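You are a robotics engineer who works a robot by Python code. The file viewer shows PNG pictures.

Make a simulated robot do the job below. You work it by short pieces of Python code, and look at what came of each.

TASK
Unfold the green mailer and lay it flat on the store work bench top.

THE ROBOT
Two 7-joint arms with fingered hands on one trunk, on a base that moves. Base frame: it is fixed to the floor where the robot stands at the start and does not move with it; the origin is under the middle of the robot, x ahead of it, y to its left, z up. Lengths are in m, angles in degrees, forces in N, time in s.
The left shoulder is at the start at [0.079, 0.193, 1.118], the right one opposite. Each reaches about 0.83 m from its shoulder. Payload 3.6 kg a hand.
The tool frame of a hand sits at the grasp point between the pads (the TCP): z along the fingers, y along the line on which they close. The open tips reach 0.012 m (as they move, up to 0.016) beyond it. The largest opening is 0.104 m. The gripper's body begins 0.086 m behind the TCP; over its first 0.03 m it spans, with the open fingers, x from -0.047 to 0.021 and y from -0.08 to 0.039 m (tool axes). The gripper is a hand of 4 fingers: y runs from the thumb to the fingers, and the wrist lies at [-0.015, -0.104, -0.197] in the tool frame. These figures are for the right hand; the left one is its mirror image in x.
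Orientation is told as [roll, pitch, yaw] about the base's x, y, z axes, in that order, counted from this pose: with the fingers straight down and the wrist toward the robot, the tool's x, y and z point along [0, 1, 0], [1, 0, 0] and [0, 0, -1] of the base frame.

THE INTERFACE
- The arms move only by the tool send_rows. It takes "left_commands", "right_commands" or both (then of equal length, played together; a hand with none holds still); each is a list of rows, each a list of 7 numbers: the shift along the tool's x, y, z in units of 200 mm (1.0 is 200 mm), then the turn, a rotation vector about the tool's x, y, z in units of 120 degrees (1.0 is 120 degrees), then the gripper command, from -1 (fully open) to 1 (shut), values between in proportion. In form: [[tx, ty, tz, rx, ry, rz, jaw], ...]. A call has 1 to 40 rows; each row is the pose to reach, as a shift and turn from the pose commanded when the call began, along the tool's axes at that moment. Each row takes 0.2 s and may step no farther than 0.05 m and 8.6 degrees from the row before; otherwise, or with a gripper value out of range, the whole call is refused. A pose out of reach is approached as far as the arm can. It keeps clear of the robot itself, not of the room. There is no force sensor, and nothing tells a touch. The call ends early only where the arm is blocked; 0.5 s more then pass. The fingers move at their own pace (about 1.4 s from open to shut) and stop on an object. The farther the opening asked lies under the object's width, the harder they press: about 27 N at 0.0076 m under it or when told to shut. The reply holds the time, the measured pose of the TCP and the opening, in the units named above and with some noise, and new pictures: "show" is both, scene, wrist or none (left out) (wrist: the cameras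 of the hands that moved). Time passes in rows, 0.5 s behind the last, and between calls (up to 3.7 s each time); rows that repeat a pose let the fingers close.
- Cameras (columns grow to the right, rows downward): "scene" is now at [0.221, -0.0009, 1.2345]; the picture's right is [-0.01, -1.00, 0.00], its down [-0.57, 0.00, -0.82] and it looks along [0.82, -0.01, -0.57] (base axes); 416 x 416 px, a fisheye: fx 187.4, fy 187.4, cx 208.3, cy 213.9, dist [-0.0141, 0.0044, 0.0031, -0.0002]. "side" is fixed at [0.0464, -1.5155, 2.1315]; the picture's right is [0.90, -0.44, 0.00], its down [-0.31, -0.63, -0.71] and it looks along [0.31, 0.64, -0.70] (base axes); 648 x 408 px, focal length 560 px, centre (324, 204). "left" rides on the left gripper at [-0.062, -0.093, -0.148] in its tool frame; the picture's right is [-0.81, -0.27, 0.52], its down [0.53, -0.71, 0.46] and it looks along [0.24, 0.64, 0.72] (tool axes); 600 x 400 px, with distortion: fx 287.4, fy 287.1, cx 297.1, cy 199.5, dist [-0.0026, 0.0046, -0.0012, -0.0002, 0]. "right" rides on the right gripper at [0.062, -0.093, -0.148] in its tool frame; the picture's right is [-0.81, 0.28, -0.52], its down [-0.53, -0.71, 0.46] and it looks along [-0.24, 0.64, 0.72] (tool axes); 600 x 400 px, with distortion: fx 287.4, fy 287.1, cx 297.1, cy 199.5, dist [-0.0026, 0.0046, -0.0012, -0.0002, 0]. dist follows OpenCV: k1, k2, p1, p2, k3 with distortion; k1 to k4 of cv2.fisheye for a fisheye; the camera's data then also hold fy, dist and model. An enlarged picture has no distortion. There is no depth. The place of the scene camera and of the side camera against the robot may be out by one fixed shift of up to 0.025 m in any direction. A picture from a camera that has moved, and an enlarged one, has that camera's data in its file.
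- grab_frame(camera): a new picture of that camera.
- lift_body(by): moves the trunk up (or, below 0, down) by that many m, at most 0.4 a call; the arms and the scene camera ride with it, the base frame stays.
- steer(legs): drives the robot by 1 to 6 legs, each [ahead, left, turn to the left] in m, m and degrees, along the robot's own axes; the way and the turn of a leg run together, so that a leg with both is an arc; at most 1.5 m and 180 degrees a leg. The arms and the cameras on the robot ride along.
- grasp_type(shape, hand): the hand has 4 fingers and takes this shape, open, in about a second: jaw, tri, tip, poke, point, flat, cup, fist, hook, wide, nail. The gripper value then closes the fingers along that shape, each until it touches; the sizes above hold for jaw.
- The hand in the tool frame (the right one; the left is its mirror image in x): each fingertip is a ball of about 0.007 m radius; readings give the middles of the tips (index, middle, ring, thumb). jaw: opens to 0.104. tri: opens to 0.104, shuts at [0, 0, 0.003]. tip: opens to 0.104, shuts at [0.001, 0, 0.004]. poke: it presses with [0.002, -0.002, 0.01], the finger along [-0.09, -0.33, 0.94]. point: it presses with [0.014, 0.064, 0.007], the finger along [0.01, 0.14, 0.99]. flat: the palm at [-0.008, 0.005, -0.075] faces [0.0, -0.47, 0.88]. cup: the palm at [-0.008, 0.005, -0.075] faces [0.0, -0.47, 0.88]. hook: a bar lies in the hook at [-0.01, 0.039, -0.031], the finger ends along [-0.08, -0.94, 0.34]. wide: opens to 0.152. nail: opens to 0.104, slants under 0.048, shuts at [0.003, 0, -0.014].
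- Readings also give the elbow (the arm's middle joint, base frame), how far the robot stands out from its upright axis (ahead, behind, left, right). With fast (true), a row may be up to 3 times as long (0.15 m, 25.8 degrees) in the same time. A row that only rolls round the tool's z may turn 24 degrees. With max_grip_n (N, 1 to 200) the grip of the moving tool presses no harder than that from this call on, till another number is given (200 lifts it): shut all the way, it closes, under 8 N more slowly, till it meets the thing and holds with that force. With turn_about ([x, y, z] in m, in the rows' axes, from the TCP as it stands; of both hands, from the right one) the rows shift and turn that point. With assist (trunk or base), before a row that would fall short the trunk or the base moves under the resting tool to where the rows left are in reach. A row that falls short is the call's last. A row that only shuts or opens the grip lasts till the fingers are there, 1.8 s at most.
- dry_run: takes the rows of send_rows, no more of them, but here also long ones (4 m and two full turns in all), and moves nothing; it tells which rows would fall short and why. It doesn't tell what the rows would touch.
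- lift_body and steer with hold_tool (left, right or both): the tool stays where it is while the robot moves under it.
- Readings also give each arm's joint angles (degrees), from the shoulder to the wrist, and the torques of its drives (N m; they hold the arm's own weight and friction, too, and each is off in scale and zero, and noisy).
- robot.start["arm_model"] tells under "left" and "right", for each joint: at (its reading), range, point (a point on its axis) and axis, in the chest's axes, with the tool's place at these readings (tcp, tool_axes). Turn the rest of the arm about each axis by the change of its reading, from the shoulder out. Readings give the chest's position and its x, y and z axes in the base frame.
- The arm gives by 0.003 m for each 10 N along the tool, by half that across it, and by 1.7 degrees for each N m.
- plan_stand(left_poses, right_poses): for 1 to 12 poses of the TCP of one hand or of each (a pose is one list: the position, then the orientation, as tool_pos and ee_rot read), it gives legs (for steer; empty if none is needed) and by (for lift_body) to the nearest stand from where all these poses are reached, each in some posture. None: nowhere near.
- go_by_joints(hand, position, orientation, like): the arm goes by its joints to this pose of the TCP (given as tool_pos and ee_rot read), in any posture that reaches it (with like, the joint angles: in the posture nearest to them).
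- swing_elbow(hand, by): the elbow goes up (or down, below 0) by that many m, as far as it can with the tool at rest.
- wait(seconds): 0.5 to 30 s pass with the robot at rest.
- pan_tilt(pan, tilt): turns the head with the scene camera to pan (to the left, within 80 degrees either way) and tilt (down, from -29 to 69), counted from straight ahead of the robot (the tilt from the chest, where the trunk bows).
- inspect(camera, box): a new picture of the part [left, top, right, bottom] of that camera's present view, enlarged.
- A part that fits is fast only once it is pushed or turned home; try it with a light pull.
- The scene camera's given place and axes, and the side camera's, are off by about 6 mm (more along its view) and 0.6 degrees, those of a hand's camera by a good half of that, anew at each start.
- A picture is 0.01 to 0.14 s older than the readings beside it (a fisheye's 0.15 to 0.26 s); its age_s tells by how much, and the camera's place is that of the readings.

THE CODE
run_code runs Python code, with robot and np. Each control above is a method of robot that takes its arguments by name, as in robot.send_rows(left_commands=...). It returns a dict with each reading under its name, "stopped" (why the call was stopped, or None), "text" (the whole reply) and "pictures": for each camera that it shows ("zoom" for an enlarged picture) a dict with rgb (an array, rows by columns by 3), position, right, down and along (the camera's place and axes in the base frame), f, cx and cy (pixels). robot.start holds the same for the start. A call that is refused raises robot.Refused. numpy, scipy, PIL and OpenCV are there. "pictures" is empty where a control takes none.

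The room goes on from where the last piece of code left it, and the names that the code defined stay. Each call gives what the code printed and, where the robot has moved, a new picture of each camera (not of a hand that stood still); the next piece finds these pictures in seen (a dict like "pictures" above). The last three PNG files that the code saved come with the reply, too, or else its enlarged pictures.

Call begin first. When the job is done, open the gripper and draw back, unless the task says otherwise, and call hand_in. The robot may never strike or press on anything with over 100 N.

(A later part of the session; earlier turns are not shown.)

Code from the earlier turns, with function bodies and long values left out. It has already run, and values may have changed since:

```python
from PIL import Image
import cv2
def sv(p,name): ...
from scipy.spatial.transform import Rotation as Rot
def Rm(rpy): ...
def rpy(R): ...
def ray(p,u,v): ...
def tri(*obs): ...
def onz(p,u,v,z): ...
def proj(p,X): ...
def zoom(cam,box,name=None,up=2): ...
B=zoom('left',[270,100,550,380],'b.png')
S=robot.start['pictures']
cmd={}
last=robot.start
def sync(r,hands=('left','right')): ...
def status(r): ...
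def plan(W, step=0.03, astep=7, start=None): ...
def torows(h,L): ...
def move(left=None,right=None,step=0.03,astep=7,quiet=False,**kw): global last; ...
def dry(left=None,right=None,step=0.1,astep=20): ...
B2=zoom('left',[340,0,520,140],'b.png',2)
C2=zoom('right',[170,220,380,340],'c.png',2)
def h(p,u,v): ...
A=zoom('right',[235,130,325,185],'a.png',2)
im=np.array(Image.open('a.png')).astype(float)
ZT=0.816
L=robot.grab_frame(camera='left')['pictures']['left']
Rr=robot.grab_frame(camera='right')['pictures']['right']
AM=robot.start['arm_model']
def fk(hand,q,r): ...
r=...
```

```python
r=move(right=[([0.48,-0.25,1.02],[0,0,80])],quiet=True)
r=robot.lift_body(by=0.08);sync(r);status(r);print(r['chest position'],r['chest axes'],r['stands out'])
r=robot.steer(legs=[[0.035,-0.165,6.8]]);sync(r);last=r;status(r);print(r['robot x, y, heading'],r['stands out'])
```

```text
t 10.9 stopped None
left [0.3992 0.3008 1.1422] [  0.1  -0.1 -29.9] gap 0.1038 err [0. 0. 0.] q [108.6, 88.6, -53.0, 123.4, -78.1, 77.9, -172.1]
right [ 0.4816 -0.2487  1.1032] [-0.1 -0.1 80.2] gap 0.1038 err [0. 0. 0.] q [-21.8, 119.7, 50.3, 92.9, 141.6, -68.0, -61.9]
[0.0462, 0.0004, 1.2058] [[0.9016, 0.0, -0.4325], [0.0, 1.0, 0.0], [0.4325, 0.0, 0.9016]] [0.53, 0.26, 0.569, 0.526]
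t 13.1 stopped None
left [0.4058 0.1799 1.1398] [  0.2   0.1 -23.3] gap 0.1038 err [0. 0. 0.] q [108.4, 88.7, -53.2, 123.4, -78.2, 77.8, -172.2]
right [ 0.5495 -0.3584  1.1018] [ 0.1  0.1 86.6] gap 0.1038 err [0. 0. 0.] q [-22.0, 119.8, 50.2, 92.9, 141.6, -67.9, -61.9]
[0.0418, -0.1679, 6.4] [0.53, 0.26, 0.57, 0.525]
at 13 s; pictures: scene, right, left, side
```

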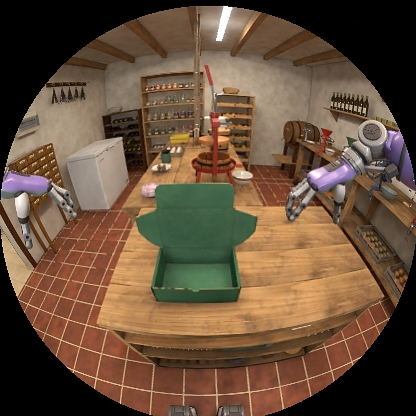

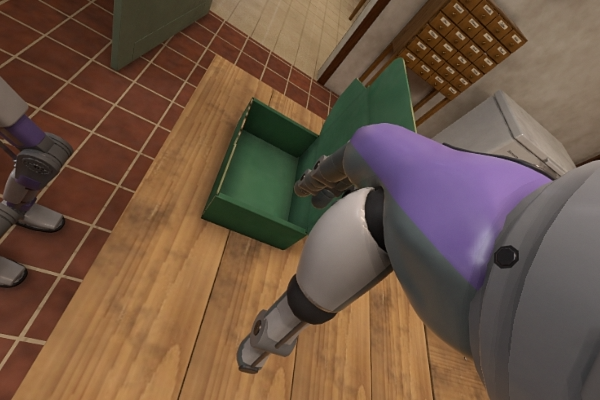

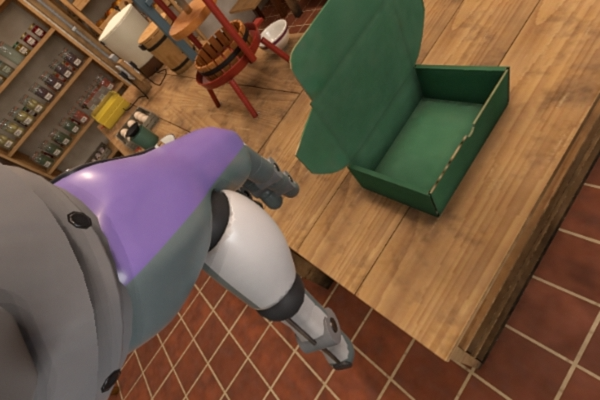

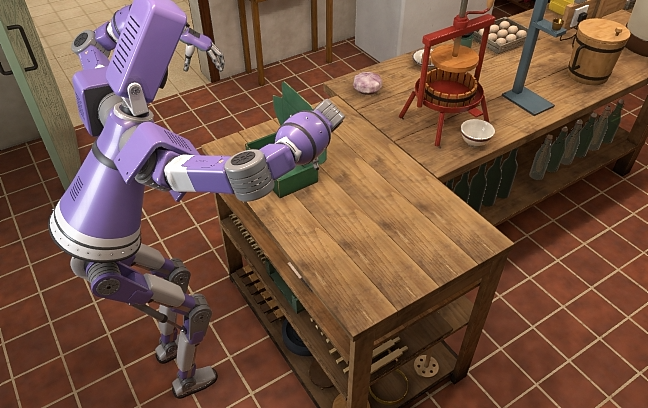

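```python
YAW=6.8;O=np.array([0.484,-0.094,ZT])
def Bx():
    return Rot.from_euler('z',YAW,degrees=True).as_matrix()
def P(u,v,z): return O+Bx()@np.array([u,v,z])
def toB(p): return (Bx().T@(np.array(p)-O)).round(4)
def RB(yaw=0,tu=0,tv=0):
    # hand yaw in box frame, then tilt about box u axis, then about box v axis
    return Bx()@Rot.from_euler('y',tv,degrees=True).as_matrix()@Rot.from_euler('x',tu,degrees=True).as_matrix()@Rm([0,0,yaw])
def side(hand,tilt): return RB(90,tilt) if hand=='right' else RB(-90,-tilt)
r=move(left=[(P(-0.06,0.40,0.33),None)],quiet=True)
try:
    r=robot.go_by_joints(hand='left',position=list(P(-0.02,0.36,0.30)),orientation=list(rpy(side('left',0))),like=[-22,120,-50,93,-141,68,62]);sync(r,['left']);last=r;status(r)
except robot.Refused as e: print(e)
dry(left=[(P(0.07,0.115,0.15),side('left',0)),(P(0.07,0.115,0.07),side('left',-15)),(P(0.07,0.115,0.07),side('left',55))])
dry(right=[(P(0.07,-0.115,0.15),side('right',0)),(P(0.07,-0.115,0.07),side('right',-15)),(P(0.07,-0.115,0.07),side('right',55))])
```

```text
t 19.0 stopped None
left [0.4216 0.2611 1.1166] [ -0.2  -0.1 -83.3] gap 0.1038 err [0. 0. 0.] q [-2.6, 112.6, 28.4, 82.5, -33.2, 88.6, 93.5]
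right [ 0.5507 -0.3588  1.101 ] [ 0.1  0.1 86.6] gap 0.1038 err [ 1.2 -0.4 -0.8] q [-21.7, 119.7, 50.4, 92.9, 141.5, -68.2, -61.7]
left hand would fall short: row 9 (row 9: joint 1, 2 at its end (1 is at the shoulder); short by 0.002 m and 9.0 degrees; another posture of the arm reaches the last pose; with assist the robot looks for a place from which the rows are in reach)
left fingertips at the last pose, as now bent (base frame): [[0.539, -0.007, 0.931], [0.556, -0.006, 0.931], [0.573, -0.002, 0.934], [0.537, 0.061, 0.836]]
right hand would fall short: row 7, 8 (row 7: joint 1, 5 at its end (1 is at the shoulder); short by 0.002 m and 18.0 degrees; another posture of the arm reaches the last pose; with assist the robot looks for a place from which the rows are in reach)
right fingertips at the last pose, as now bent (base frame): [[0.557, -0.165, 0.931], [0.574, -0.161, 0.932], [0.591, -0.163, 0.934], [0.571, -0.232, 0.836]]
at 19 s; pictures: scene, left, side
```

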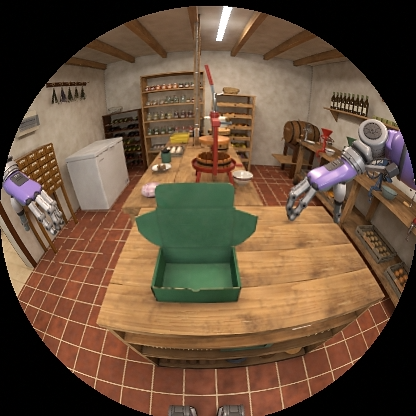

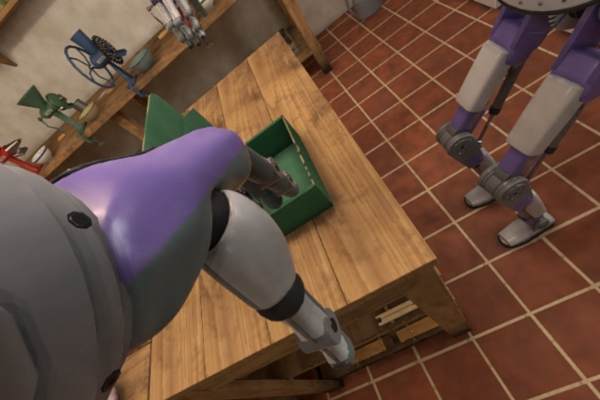

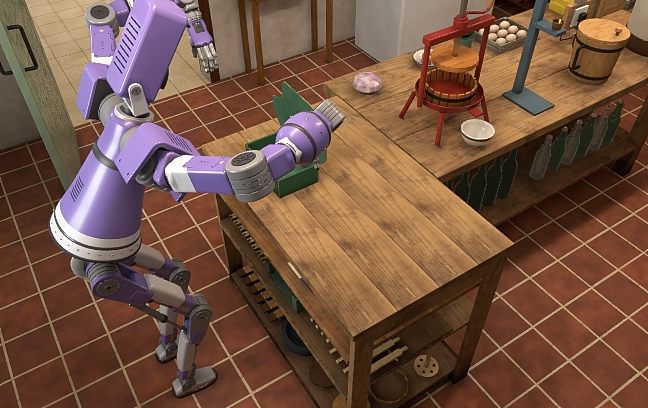

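```python
def ik(hand,p,R,q0,r=None,iters=150,center=0.05):
    r=r or last
    rng=np.array(AM[hand]['range'],float);q=np.array(q0,float);mid=rng.mean(1);half=(rng[:,1]-rng[:,0])/2
    for it in range(iters):
        t,Rt,J,pts=fk(hand,q,r)
        e=np.r_[p-t,Rot.from_matrix(R@Rt.T).as_rotvec()*0.3];Jw=J.copy();Jw[3:]*=0.3
        Ji=Jw.T@np.linalg.inv(Jw@Jw.T+1e-4*np.eye(6))
        g=-((q-mid)/half)**5*center*(it<iters-15)
        dq=Ji@e+(np.eye(7)-Ji@Jw)@g
        dq*=min(1,0.3/(np.abs(dq).max()+1e-9))
        q=np.clip(q+np.degrees(dq),rng[:,0],rng[:,1])
    t,Rt,J,pts=fk(hand,q,r)
    err=np.linalg.norm(p-t)+0.3*Rot.from_matrix(R@Rt.T).magnitude()
    return q,err,np.minimum(q-rng[:,0],rng[:,1]-q).min(),pts[3]
def fams(hand,p,R,n=25,r=None):
    rng=np.array(AM[hand]['range'],float);out=[]
    g=np.random.default_rng(0)
    for i in range(n):
        q,e,m,el=ik(hand,p,R,g.uniform(rng[:,0],rng[:,1]),r,iters=90,center=0.2)
        if e<0.003 and not any(np.abs(q-o[0]).max()<30 for o in out): out.append((q,m,el))
    return out
for tilt in (-15,20,55):
    print(tilt)
    for q,m,el in fams('right',P(0.07,-0.15,0.07),side('right',tilt)): print(q.round(),round(m),toB(el))
```

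```text
-15
[-51. 147.  51.  87. -54.  46. 123.] 0 [-0.1108 -0.3639  0.4255]
[ 93.  39. -73.  87. -92.  76. 134.] 38 [-0.137  -0.3859  0.2886]
[ 94.  39. -74.  87.  89. -75. -46.] 40 [-0.1363 -0.3865  0.2917]
[-56. 144.  60.  87. 118. -50. -53.] 3 [-0.1143 -0.3745  0.4042]
20
[ 120.  -18.  130.   78.  -74. -103. -151.] 5 [-0.0762 -0.1397  0.3836]
[-55. 141.  40.  78.   8.  50.  63.] 6 [-0.1281 -0.396   0.3985]
[ 71.  41. -45.  78. -70.  73. 105.] 42 [-0.1912 -0.4029  0.2197]
[ 128.   36. -147.   78. -163.  -50. -123.] 0 [-0.1209 -0.3838  0.4114]
[ 68.  38. -38.  78. 105. -77. -73.] 38 [-0.194  -0.3915  0.2041]
[ 94.  49. -85.  78. -42.  57.  94.] 58 [-0.1701 -0.4285  0.2974]
55
[  98.   37. -124.   50. -152.  -84. -133.] 12 [-0.1354 -0.3817  0.2851]
[ 60.  23. -12.  50. 117. -96. -96.] 19 [-0.1953 -0.3284  0.1562]
[ 76.  39. -70.  50. -14.  82.  66.] 33 [-0.1758 -0.3887  0.2224]
at 19 s; pictures: none, as the robot has not moved
```

```python
r=move(right=[(P(-0.04,-0.42,0.28),side('right',0))],quiet=True)
for hand,v in (('right',-0.42),('left',0.33)):
    p=P(-0.04,v,0.25);R=side(hand,15)
    q,e,m,el=ik(hand,p,R,[80,45,-60,90,-75,73,115]);print(q.round(),e,m)
    try:
        r=robot.go_by_joints(hand=hand,position=list(p),orientation=list(rpy(R)),like=list(q));sync(r,[hand]);last=r;status(r)
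    except robot.Refused as e: print(e)
dry(left=[(P(0.07,0.115,0.15),side('left',0)),(P(0.07,0.115,0.07),side('left',-15)),(P(0.07,0.115,0.07),side('left',55))])
dry(right=[(P(0.07,-0.115,0.15),side('right',0)),(P(0.07,-0.115,0.07),side('right',-15)),(P(0.07,-0.115,0.07),side('right',55))])
```

```text
[ 95.  80. -58.  77. -43. 100.  95.] 5.903964426187967e-16 14.598056428136672
t 26.4 stopped None
left [0.4217 0.2613 1.1163] [ -0.2   0.  -83.4] gap 0.1038 err [ 0.1  0.2 -0.3] q [-4.9, 111.9, 30.3, 82.6, -34.3, 88.4, 93.7]
right [ 0.4943 -0.5166  1.0655] [  0.2 -15.   96.9] gap 0.1039 err [0. 0. 0.] q [92.5, 79.9, -56.8, 76.1, -43.6, 100.4, 94.1]
[ 88.  82. -53.  88. -43.  92. 101.] 3.977043135196153e-16 23.102863687847375
t 29.5 stopped None
left [0.4047 0.2278 1.065 ] [ -0.1 -15.  -83. ] gap 0.1038 err [0. 0. 0.] q [84.2, 81.2, -47.6, 88.3, -43.3, 92.7, 102.0]
right [ 0.4929 -0.5166  1.0658] [  0.1 -15.   96.9] gap 0.1039 err [-1.4  0.   0.3] q [93.5, 80.0, -56.5, 76.2, -43.6, 100.8, 94.7]
every row is in reach
left fingertips at the last pose, as now bent (base frame): [[0.538, -0.007, 0.933], [0.555, -0.006, 0.933], [0.572, -0.002, 0.936], [0.536, 0.061, 0.838]]
every row is in reach
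right fingertips at the last pose, as now bent (base frame): [[0.558, -0.164, 0.933], [0.575, -0.161, 0.933], [0.592, -0.162, 0.936], [0.572, -0.231, 0.837]]
at 30 s; pictures: scene, right, left, side
```

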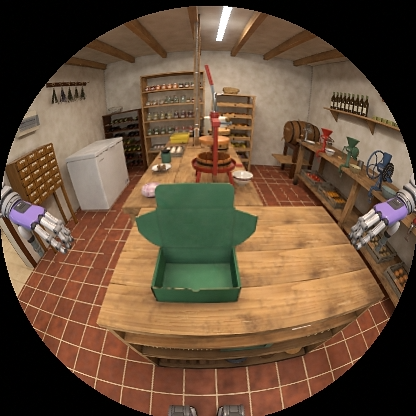

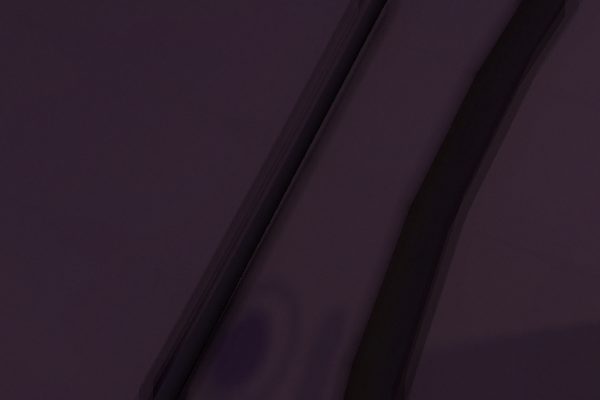

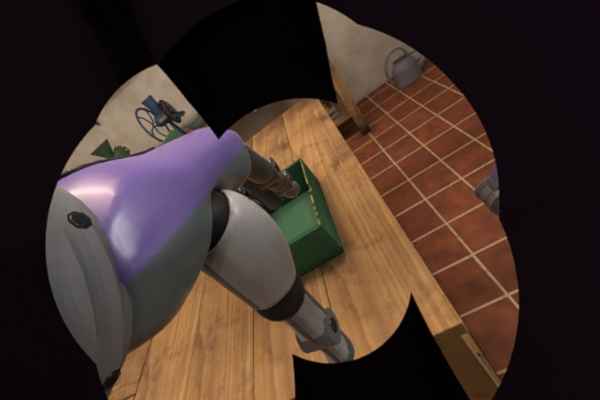

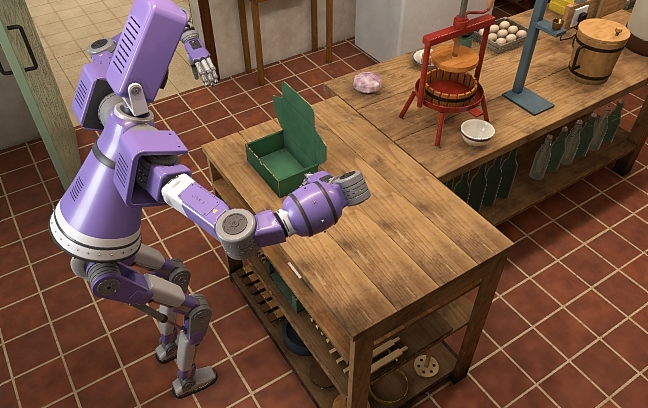

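```python
r=move(left=[(P(0.0,0.20,0.18),side('left',5),0.0),(P(0.06,0.115,0.125),side('left',0),0.0)],
       right=[(P(0.0,-0.22,0.18),side('right',5),0.0),(P(0.06,-0.115,0.125),side('right',0),0.0)])
print(r['left_fingertips'],r['right_fingertips'])
```

```text
t 32.6 stopped None
left [0.531  0.0277 0.9427] [  0.3   0.2 -83.6] gap 0.051 err [1.  0.4 1.7] q [89.9, 46.2, -62.6, 90.9, -78.7, 74.8, 127.2]
right [ 0.5583 -0.2013  0.942 ] [ 0.1 -0.1 96.7] gap 0.0519 err [ 1.1 -0.2  1. ] q [96.6, 42.9, -73.1, 91.1, -76.5, 68.0, 131.1]
[[-0.0053, 0.0332, 0.0046], [0.0105, 0.0325, 0.0033], [0.0268, 0.034, 0.0004], [0.0005, -0.0337, 0.0034]] [[0.0055, 0.0329, 0.0042], [-0.0109, 0.0328, 0.0046], [-0.0268, 0.0347, 0.0001], [0.0001, -0.034, 0.0029]]
at 33 s; pictures: scene, right, left, side
```

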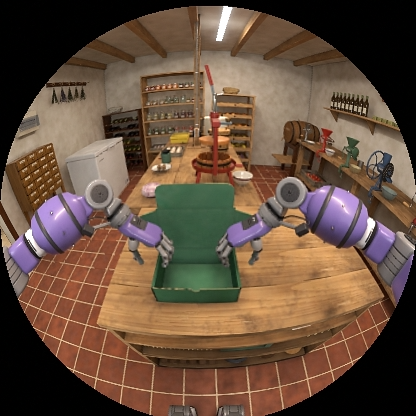

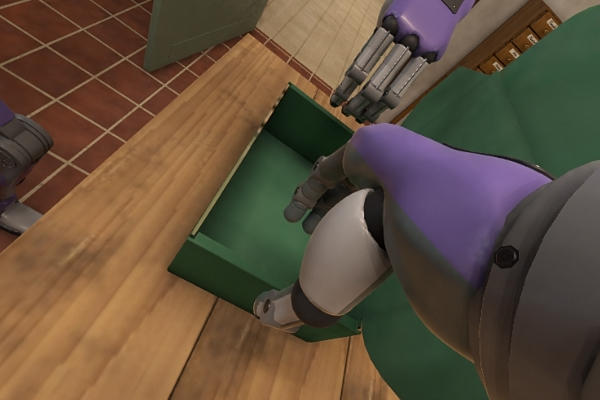

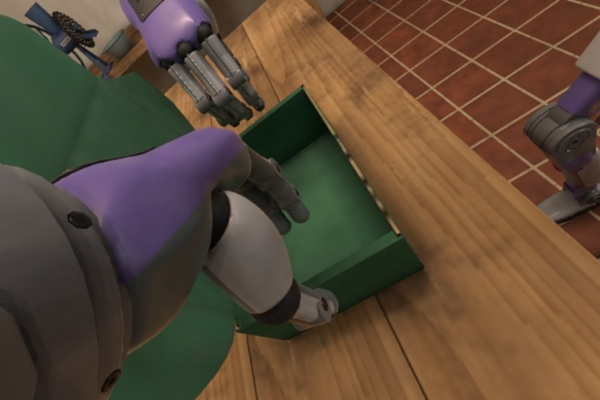

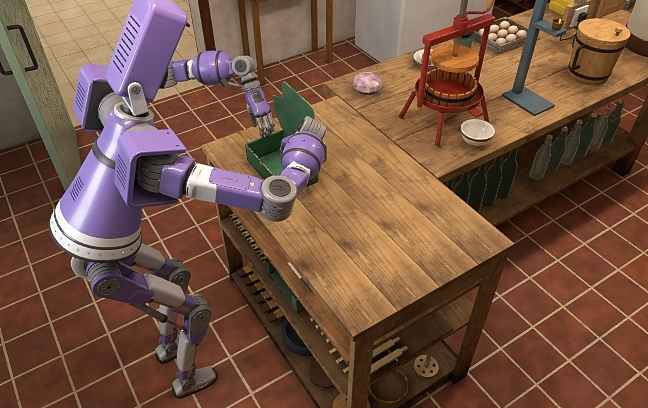

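```python
def overlay(p,segs,name,up=2,pts=()):
    im=cv2.resize(np.ascontiguousarray(p['rgb']),None,fx=up,fy=up,interpolation=cv2.INTER_CUBIC)
    for a,b in segs:
        q=(proj(p,np.linspace(a,b,12))+0.5)*up-0.5
        cv2.polylines(im,[np.round(q*16).astype(np.int32)],False,(255,0,0),1,cv2.LINE_AA,4)
    for a in pts:
        q=(proj(p,a)[0]+0.5)*up-0.5;cv2.circle(im,(int(q[0]),int(q[1])),3,(255,255,0),1)
    Image.fromarray(im).save(name)
W2=0.12;D=0.154;H=0.080
def boxsegs():
    s=[]
    for z in (0,H):
        c=[P(0,W2,z),P(0,-W2,z),P(D,-W2,z),P(D,W2,z)];s+=[(c[i],c[(i+1)%4]) for i in range(4)]
    for u in (0,D):
        for v in (-W2,W2): s.append((P(u,v,0),P(u,v,H)))
    return s
ZR=zoom('right',[150,70,390,290]);ZL=zoom('left',[210,70,450,290])
overlay(ZR,boxsegs(),'a.png');overlay(ZL,boxsegs(),'b.png')
```

```text
at 33 s; pictures: a.png, b.png
```

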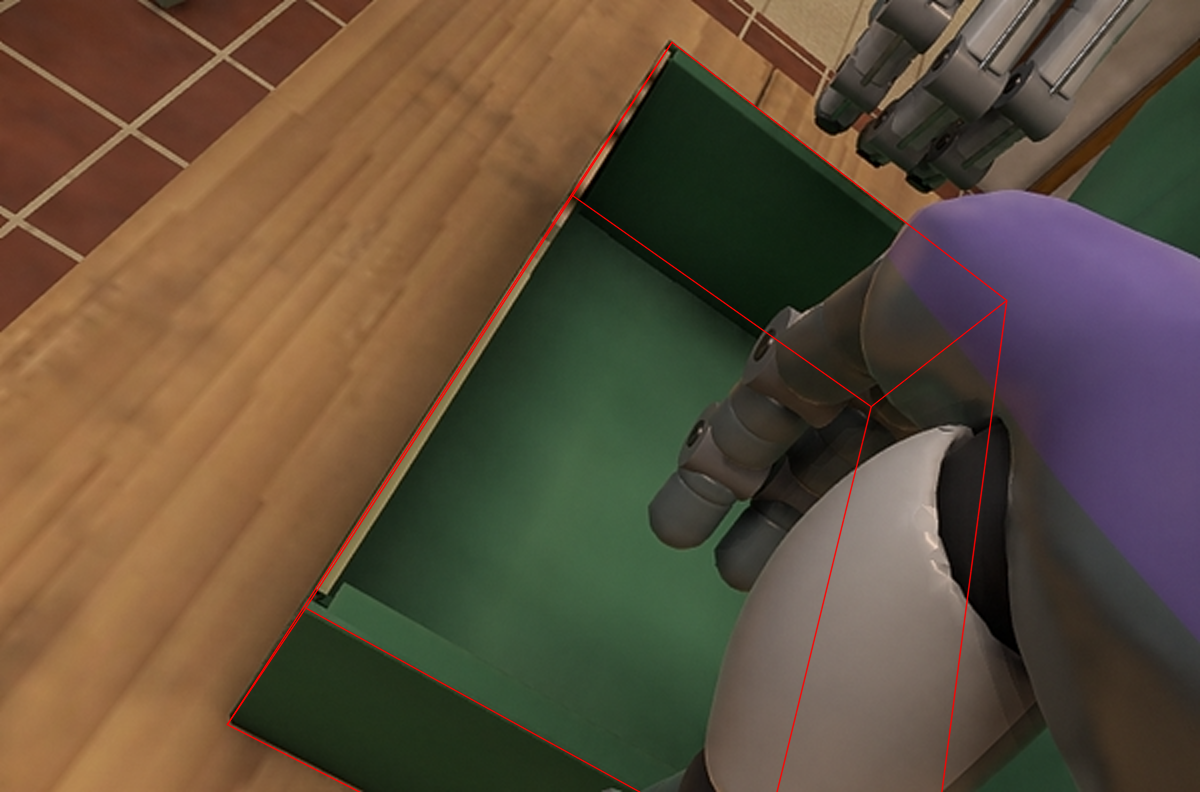

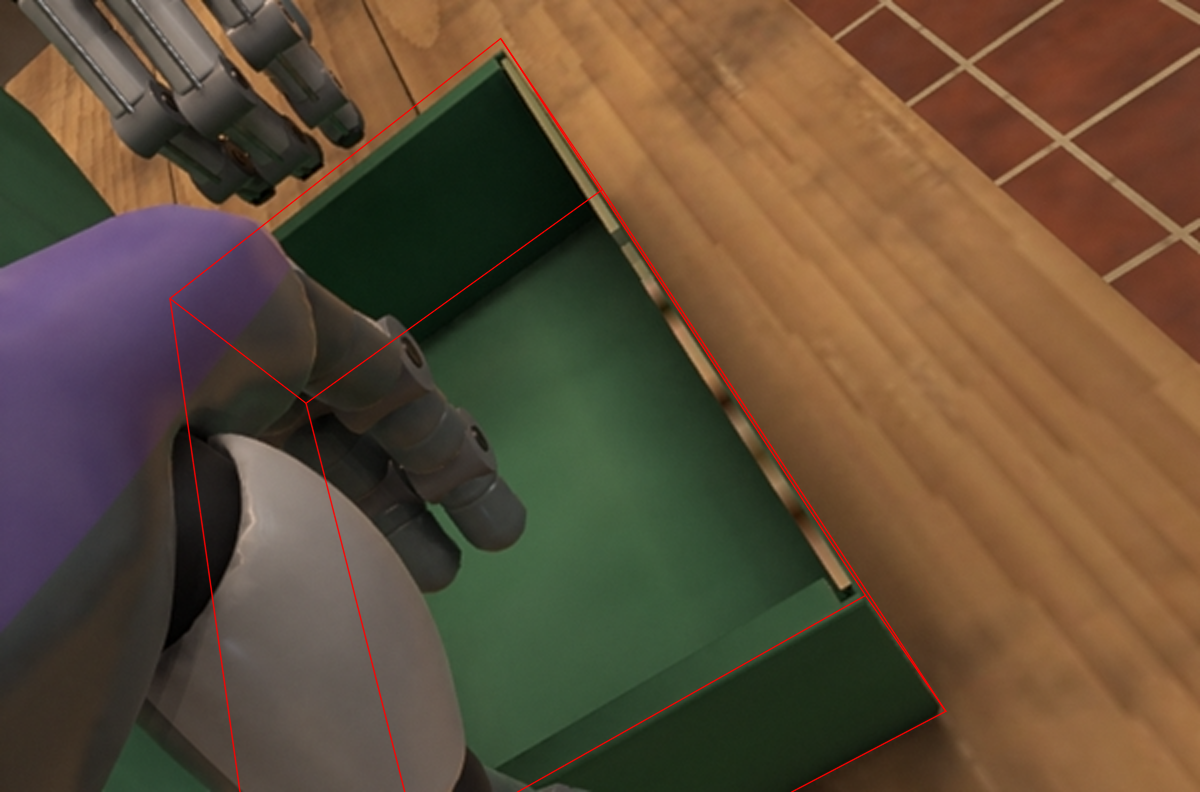

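```python
LOG=[]
_move=move
def move(*a,**k):
    r=_move(*a,**k);LOG.append({k:v for k,v in r.items() if k not in('pictures','text')});return r
def tips(r,hand):
    p=np.array(r[hand+'_tool_pos']);R=Rm(r[hand+'_ee_rot'])
    return np.array([toB(p+R@np.array(t)) for t in r[hand+'_fingertips']])
def rep(r):
    for hand in ('left','right'):
        print(hand,'B',toB(r[hand+'_tool_pos']),'errB',(Bx().T@(np.array(r[hand+'_tool_pos'])-cmd[hand][0])*1000).round(1),
          'rot errB',np.degrees(Bx().T@Rot.from_matrix(Rm(r[hand+'_ee_rot'])@cmd[hand][1].T).as_rotvec()).round(1),'gap',r[hand+'_finger_gap'],'tau',r[hand+'_joint torques'])
r=move(left=[(P(0.067,0.1145,0.070),side('left',0),0.2)],right=[(P(0.067,-0.1145,0.070),side('right',0),0.2)],step=0.015,quiet=True);rep(r)
r=move(left=[(None,None,1)],right=[(None,None,1)],max_grip_n=8,quiet=True);r=robot.wait(seconds=1);rep(r)
print(tips(r,'left'),tips(r,'right'))
```

```text
left B [0.0679 0.1148 0.0712] errB [0.9 0.3 1.2] rot errB [ 0.1 -0.4 -0.3] gap 0.0407 tau [20.98, 3.61, 7.06, 1.72, 0.29, -0.61, 0.07]
right B [ 0.0687 -0.1153  0.0714] errB [ 1.7 -0.8  1.4] rot errB [ 0.1 -0.3 -0. ] gap 0.0402 tau [16.03, 2.13, 6.88, 1.26, 0.51, -0.48, 0.11]
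left B [0.0676 0.1145 0.0715] errB [ 0.6 -0.   1.5] rot errB [ 0.1 -0.4 -0.4] gap 0.0068 tau [21.88, 3.85, 7.26, 1.36, 0.28, -0.44, 0.09]
right B [ 0.0686 -0.1153  0.0718] errB [ 1.6 -0.8  1.8] rot errB [ 0.1 -0.2  0.1] gap 0.0027 tau [15.75, 2.02, 6.9, 0.36, 0.37, -0.25, 0.09]
[[0.0611 0.1043 0.067 ]
 [0.0789 0.1049 0.0684]
 [0.0953 0.1029 0.0718]
 [0.0679 0.1246 0.0688]] [[ 0.0626 -0.1083  0.0668]
 [ 0.0801 -0.1079  0.0677]
 [ 0.0962 -0.1068  0.071 ]
 [ 0.0687 -0.1277  0.0687]]
at 37 s; pictures: scene, right, left, side
```

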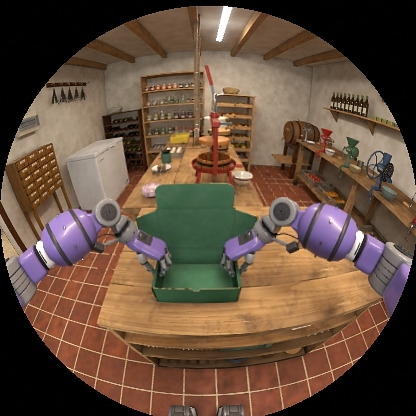

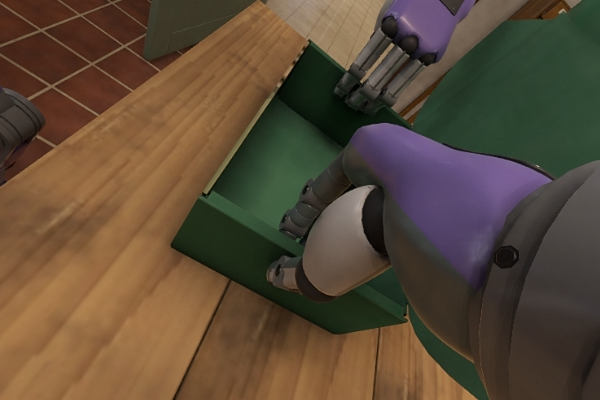

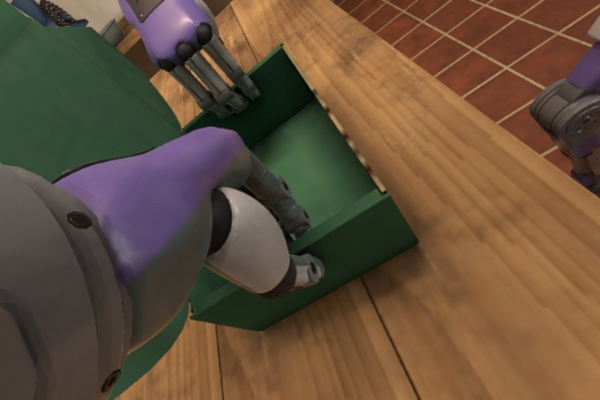

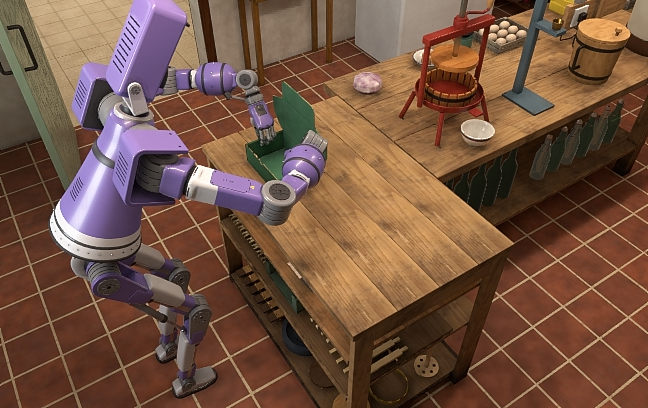

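```python
r=move(left=[(P(0.067+0.008,0.1145-0.04,0.0715),None)],right=[(P(0.067+0.008,-0.1145-0.04,0.0715),None)],step=0.008,quiet=True);rep(r)
O=P(0.008,-0.04,0)
print(tips(r,'left'),tips(r,'right'))
def look(boxR=[150,20,420,350],boxL=[180,20,450,350],segs=None):
    global ZR,ZL
    ZR=zoom('right',boxR);ZL=zoom('left',boxL)
    overlay(ZR,segs or [],'a.png');overlay(ZL,segs or [],'b.png')
look([160,20,430,260],[170,20,440,260],boxsegs())
```

```text
left B [0.0759 0.0747 0.0739] errB [0.9 0.2 2.4] rot errB [ 0.1 -0.4 -0.4] gap 0.0067 tau [22.98, 2.55, 7.01, 1.31, 0.13, -0.38, 0.11]
right B [ 0.0751 -0.1534  0.072 ] errB [0.1 1.1 0.5] rot errB [ 0.2 -0.1  0.1] gap 0.0026 tau [16.14, 3.45, 7.32, 0.69, 0.26, -0.32, 0.08]
[[0.0613 0.1045 0.0694]
 [0.0791 0.1052 0.0708]
 [0.0941 0.1042 0.074 ]
 [0.0682 0.1248 0.0712]] [[ 0.0611 -0.1064  0.067 ]
 [ 0.0786 -0.1059  0.0678]
 [ 0.0947 -0.1048  0.0712]
 [ 0.0671 -0.1258  0.0689]]
at 39 s; pictures: scene, right, left, side, a.png, b.png
```

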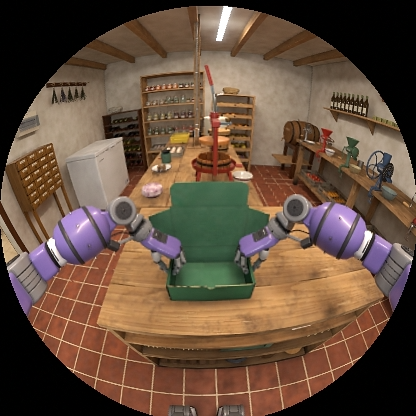

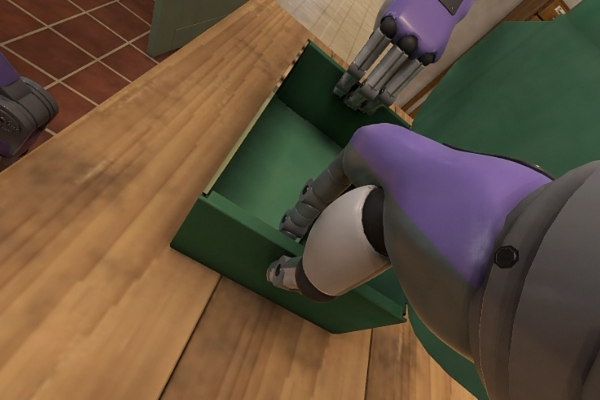

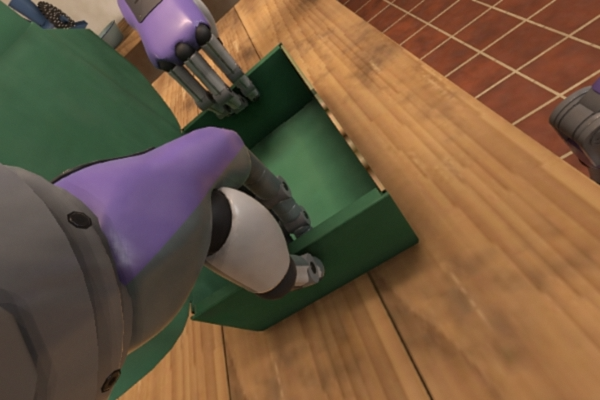

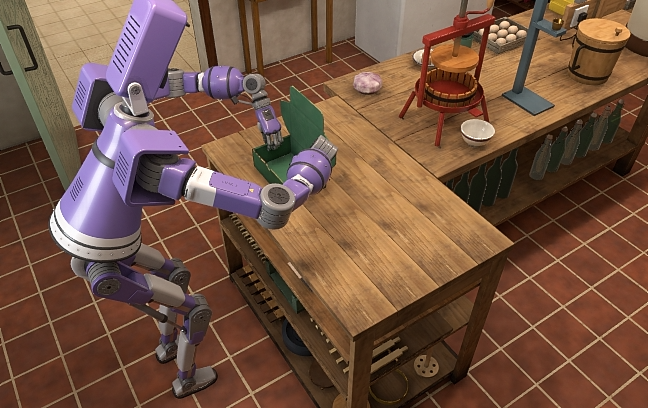

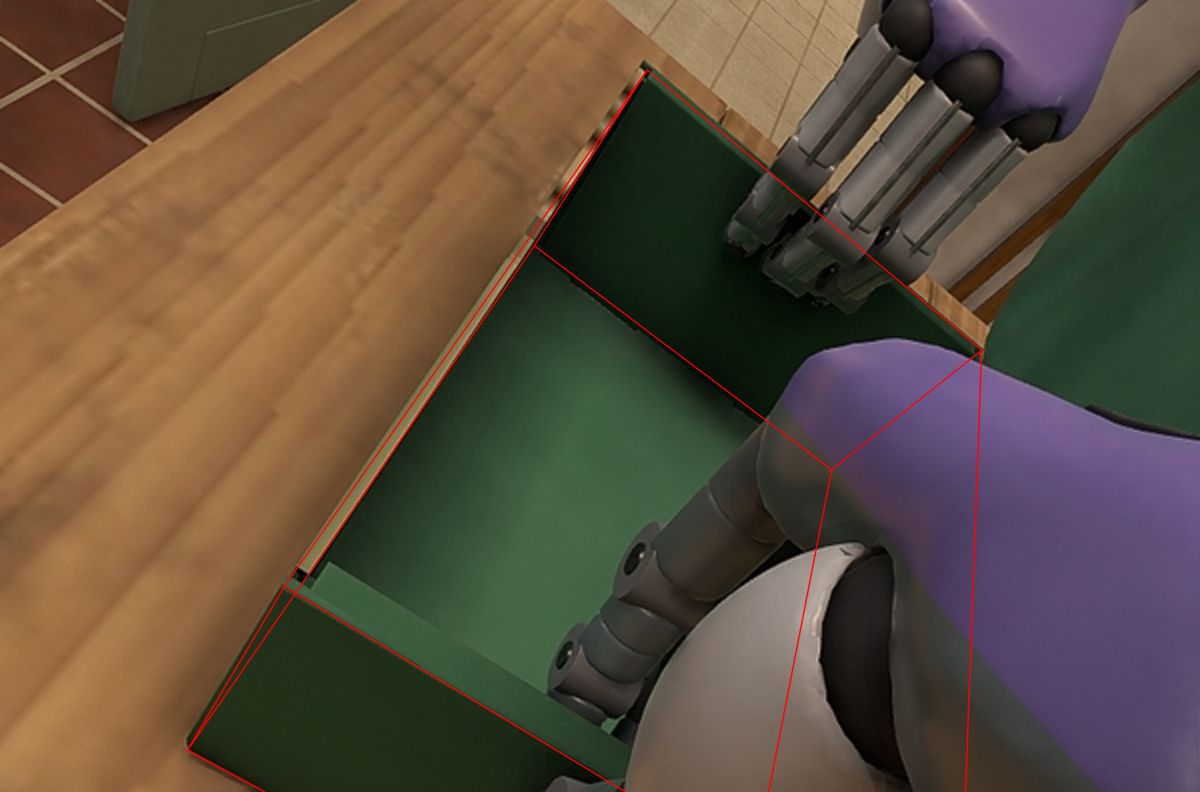

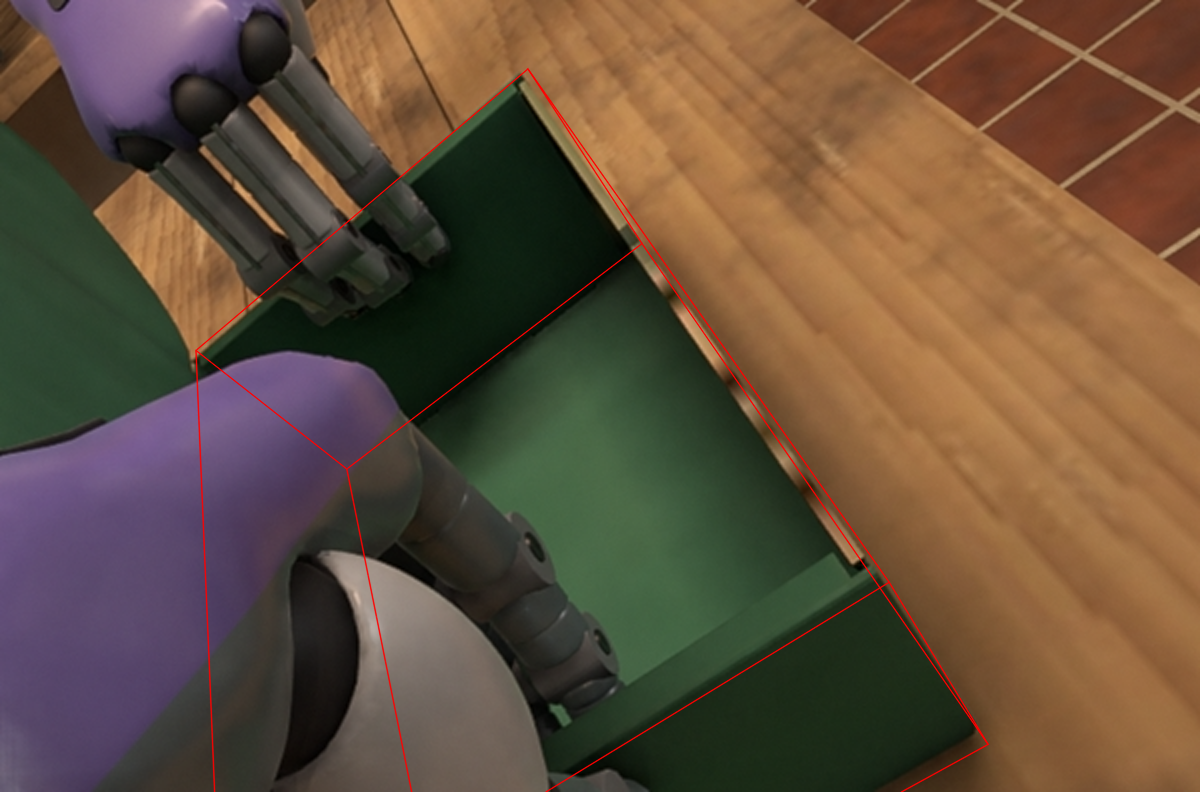

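```python
def rollpose(hand,tilt,out=0,up=0,u=0.067,z0=0.069):
    s=-1 if hand=='right' else 1
    piv=P(u,s*(0.12+out),z0+up);p0=P(u,s*(0.1145+out),z0+0.001+up)
    R=side(hand,tilt);dR=R@side(hand,0).T
    return (piv+dR@(p0-piv),R)
r=move(left=[rollpose('left',0)],right=[rollpose('right',0)],max_grip_n=15,quiet=True);rep(r)
r=move(left=[rollpose('left',20,0.001)],right=[rollpose('right',20,0.001)],astep=2.5,quiet=True);rep(r)
print(tips(r,'left'),tips(r,'right'))
look([160,40,430,290],[170,40,440,290])
```

```text
left B [0.067  0.1147 0.0715] errB [-0.   0.2  1.5] rot errB [ 0.1 -0.4 -0.4] gap 0.0061 tau [21.65, 4.04, 6.95, 0.55, 0.11, -0.43, 0.02]
right B [ 0.0686 -0.113   0.0718] errB [1.6 1.5 1.8] rot errB [ 0.1 -0.1  0.1] gap 0.0027 tau [15.66, 3.0, 6.91, 0.41, 0.27, -0.33, 0.0]
left B [0.0675 0.1175 0.0723] errB [0.5 1.3 0.5] rot errB [ 0.1  0.1 -0.4] gap 0.005 tau [22.09, 4.84, 6.53, 1.58, 0.31, -0.29, 0.06]
right B [ 0.0678 -0.1152  0.0728] errB [0.8 1.  1. ] rot errB [-0.3 -0.3 -0. ] gap 0.0031 tau [15.13, 5.08, 6.77, 0.9, 0.63, -0.25, 0.11]
[[0.0605 0.1063 0.0703]
 [0.0788 0.1059 0.072 ]
 [0.0942 0.1047 0.0761]
 [0.0678 0.1253 0.0678]] [[ 0.06   -0.106   0.0716]
 [ 0.0785 -0.1054  0.0731]
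 [ 0.095  -0.1054  0.0757]
 [ 0.0681 -0.125   0.0666]]
at 42 s; pictures: scene, right, left, side, a.png, b.png
```

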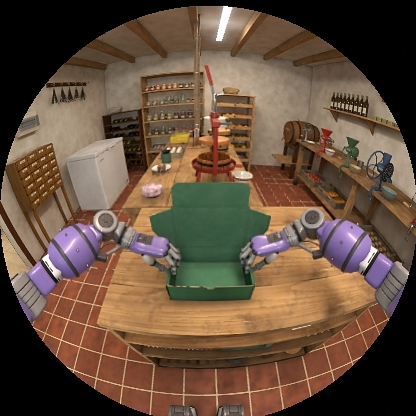

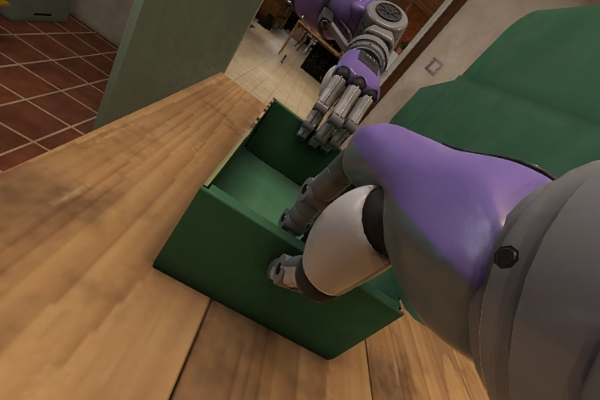

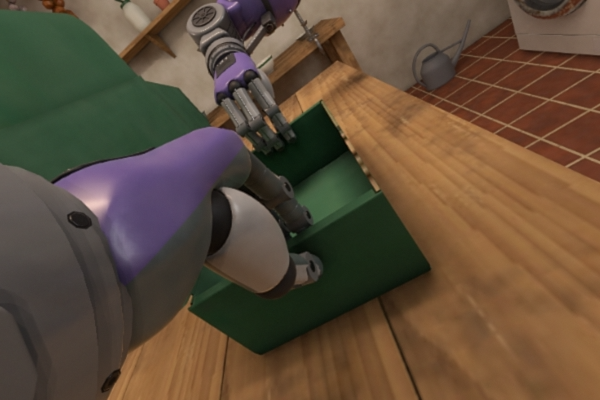

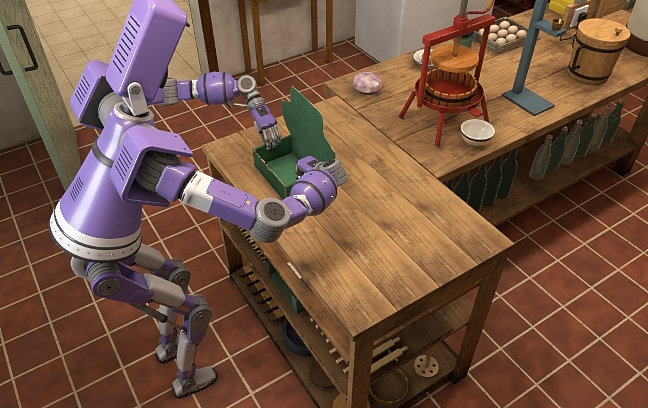

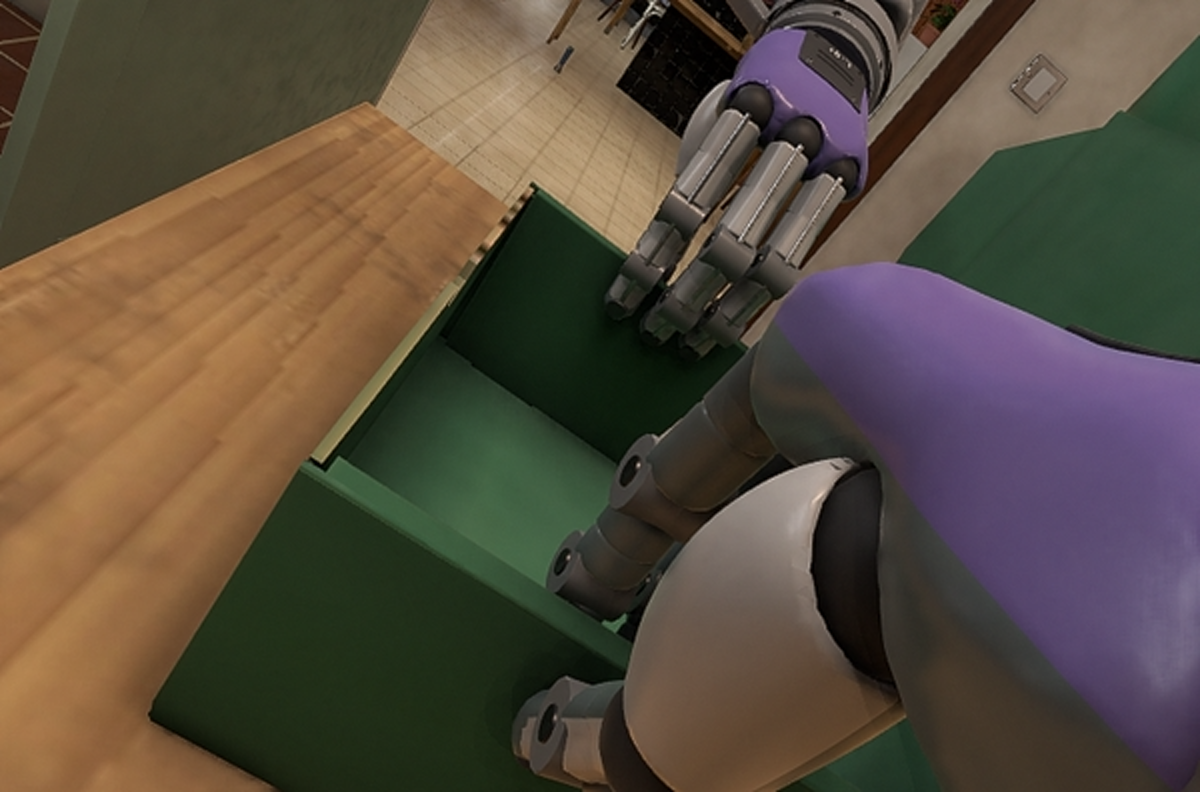

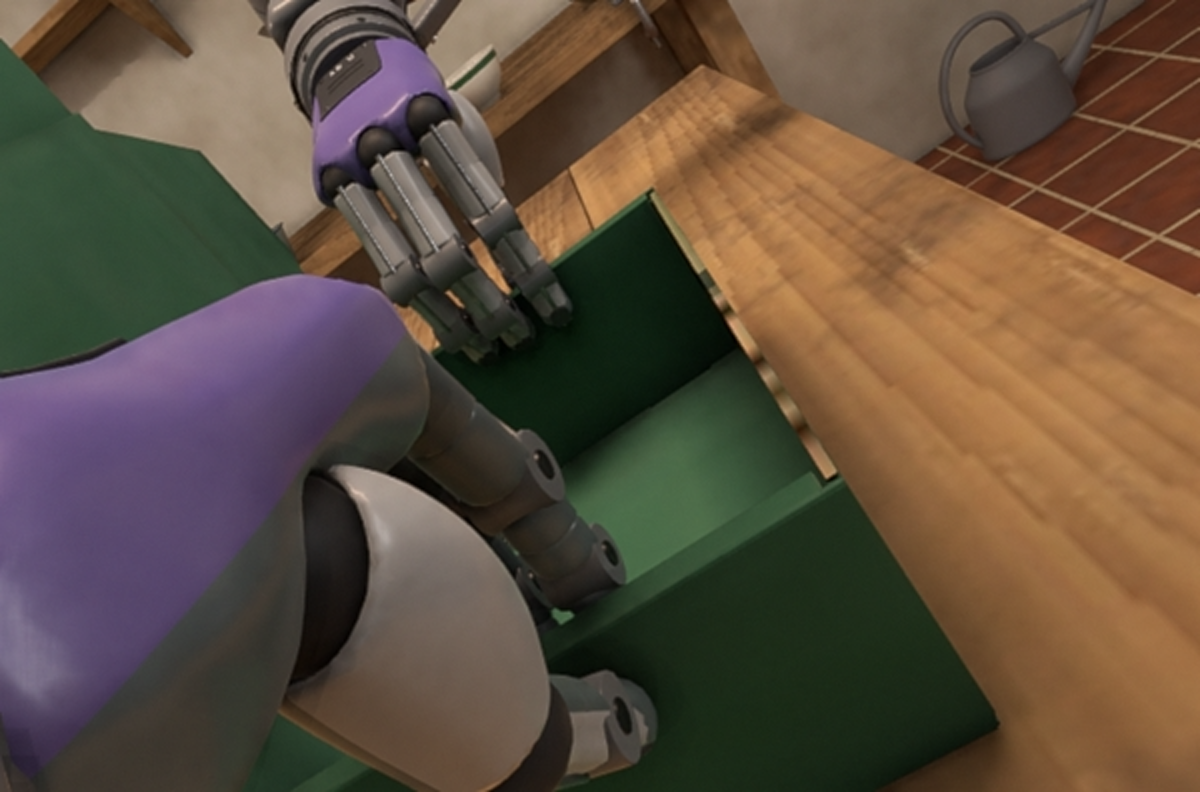

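```python
r=move(left=[rollpose('left',42,0.002)],right=[rollpose('right',42,0.002)],astep=2.5,quiet=True);rep(r)
print(tips(r,'left'),tips(r,'right'))
def bright(name,g=0.65,k=290):
    im=np.array(Image.open(name)).astype(float); Image.fromarray(np.clip((im/255)**g*k,0,255).astype('uint8')).save(name)
look([170,120,370,290],[230,120,430,290]);bright('a.png');bright('b.png')
Z=zoom('scene',[160,245,260,310],'c.png',2)
```

```text
left B [0.0674 0.1187 0.0739] errB [0.4 0.2 0.5] rot errB [ 1.3  0.1 -0.3] gap 0.0079 tau [22.28, 5.7, 6.09, 3.07, 1.2, -0.2, 0.13]
right B [ 0.0679 -0.1195  0.0731] errB [ 0.9 -0.9 -0.3] rot errB [-1.2 -0.3 -0.1] gap 0.0042 tau [14.6, 4.91, 6.36, 1.67, 1.59, -0.04, -0.03]
[[0.0611 0.1041 0.0798]
 [0.0778 0.1062 0.0784]
 [0.0948 0.1055 0.0823]
 [0.0686 0.1244 0.066 ]] [[ 0.0642 -0.1058  0.0775]
 [ 0.0792 -0.1079  0.0768]
 [ 0.0961 -0.1079  0.0801]
 [ 0.0687 -0.1256  0.0642]]
at 44 s; pictures: scene, right, left, side, a.png, b.png, c.png
```

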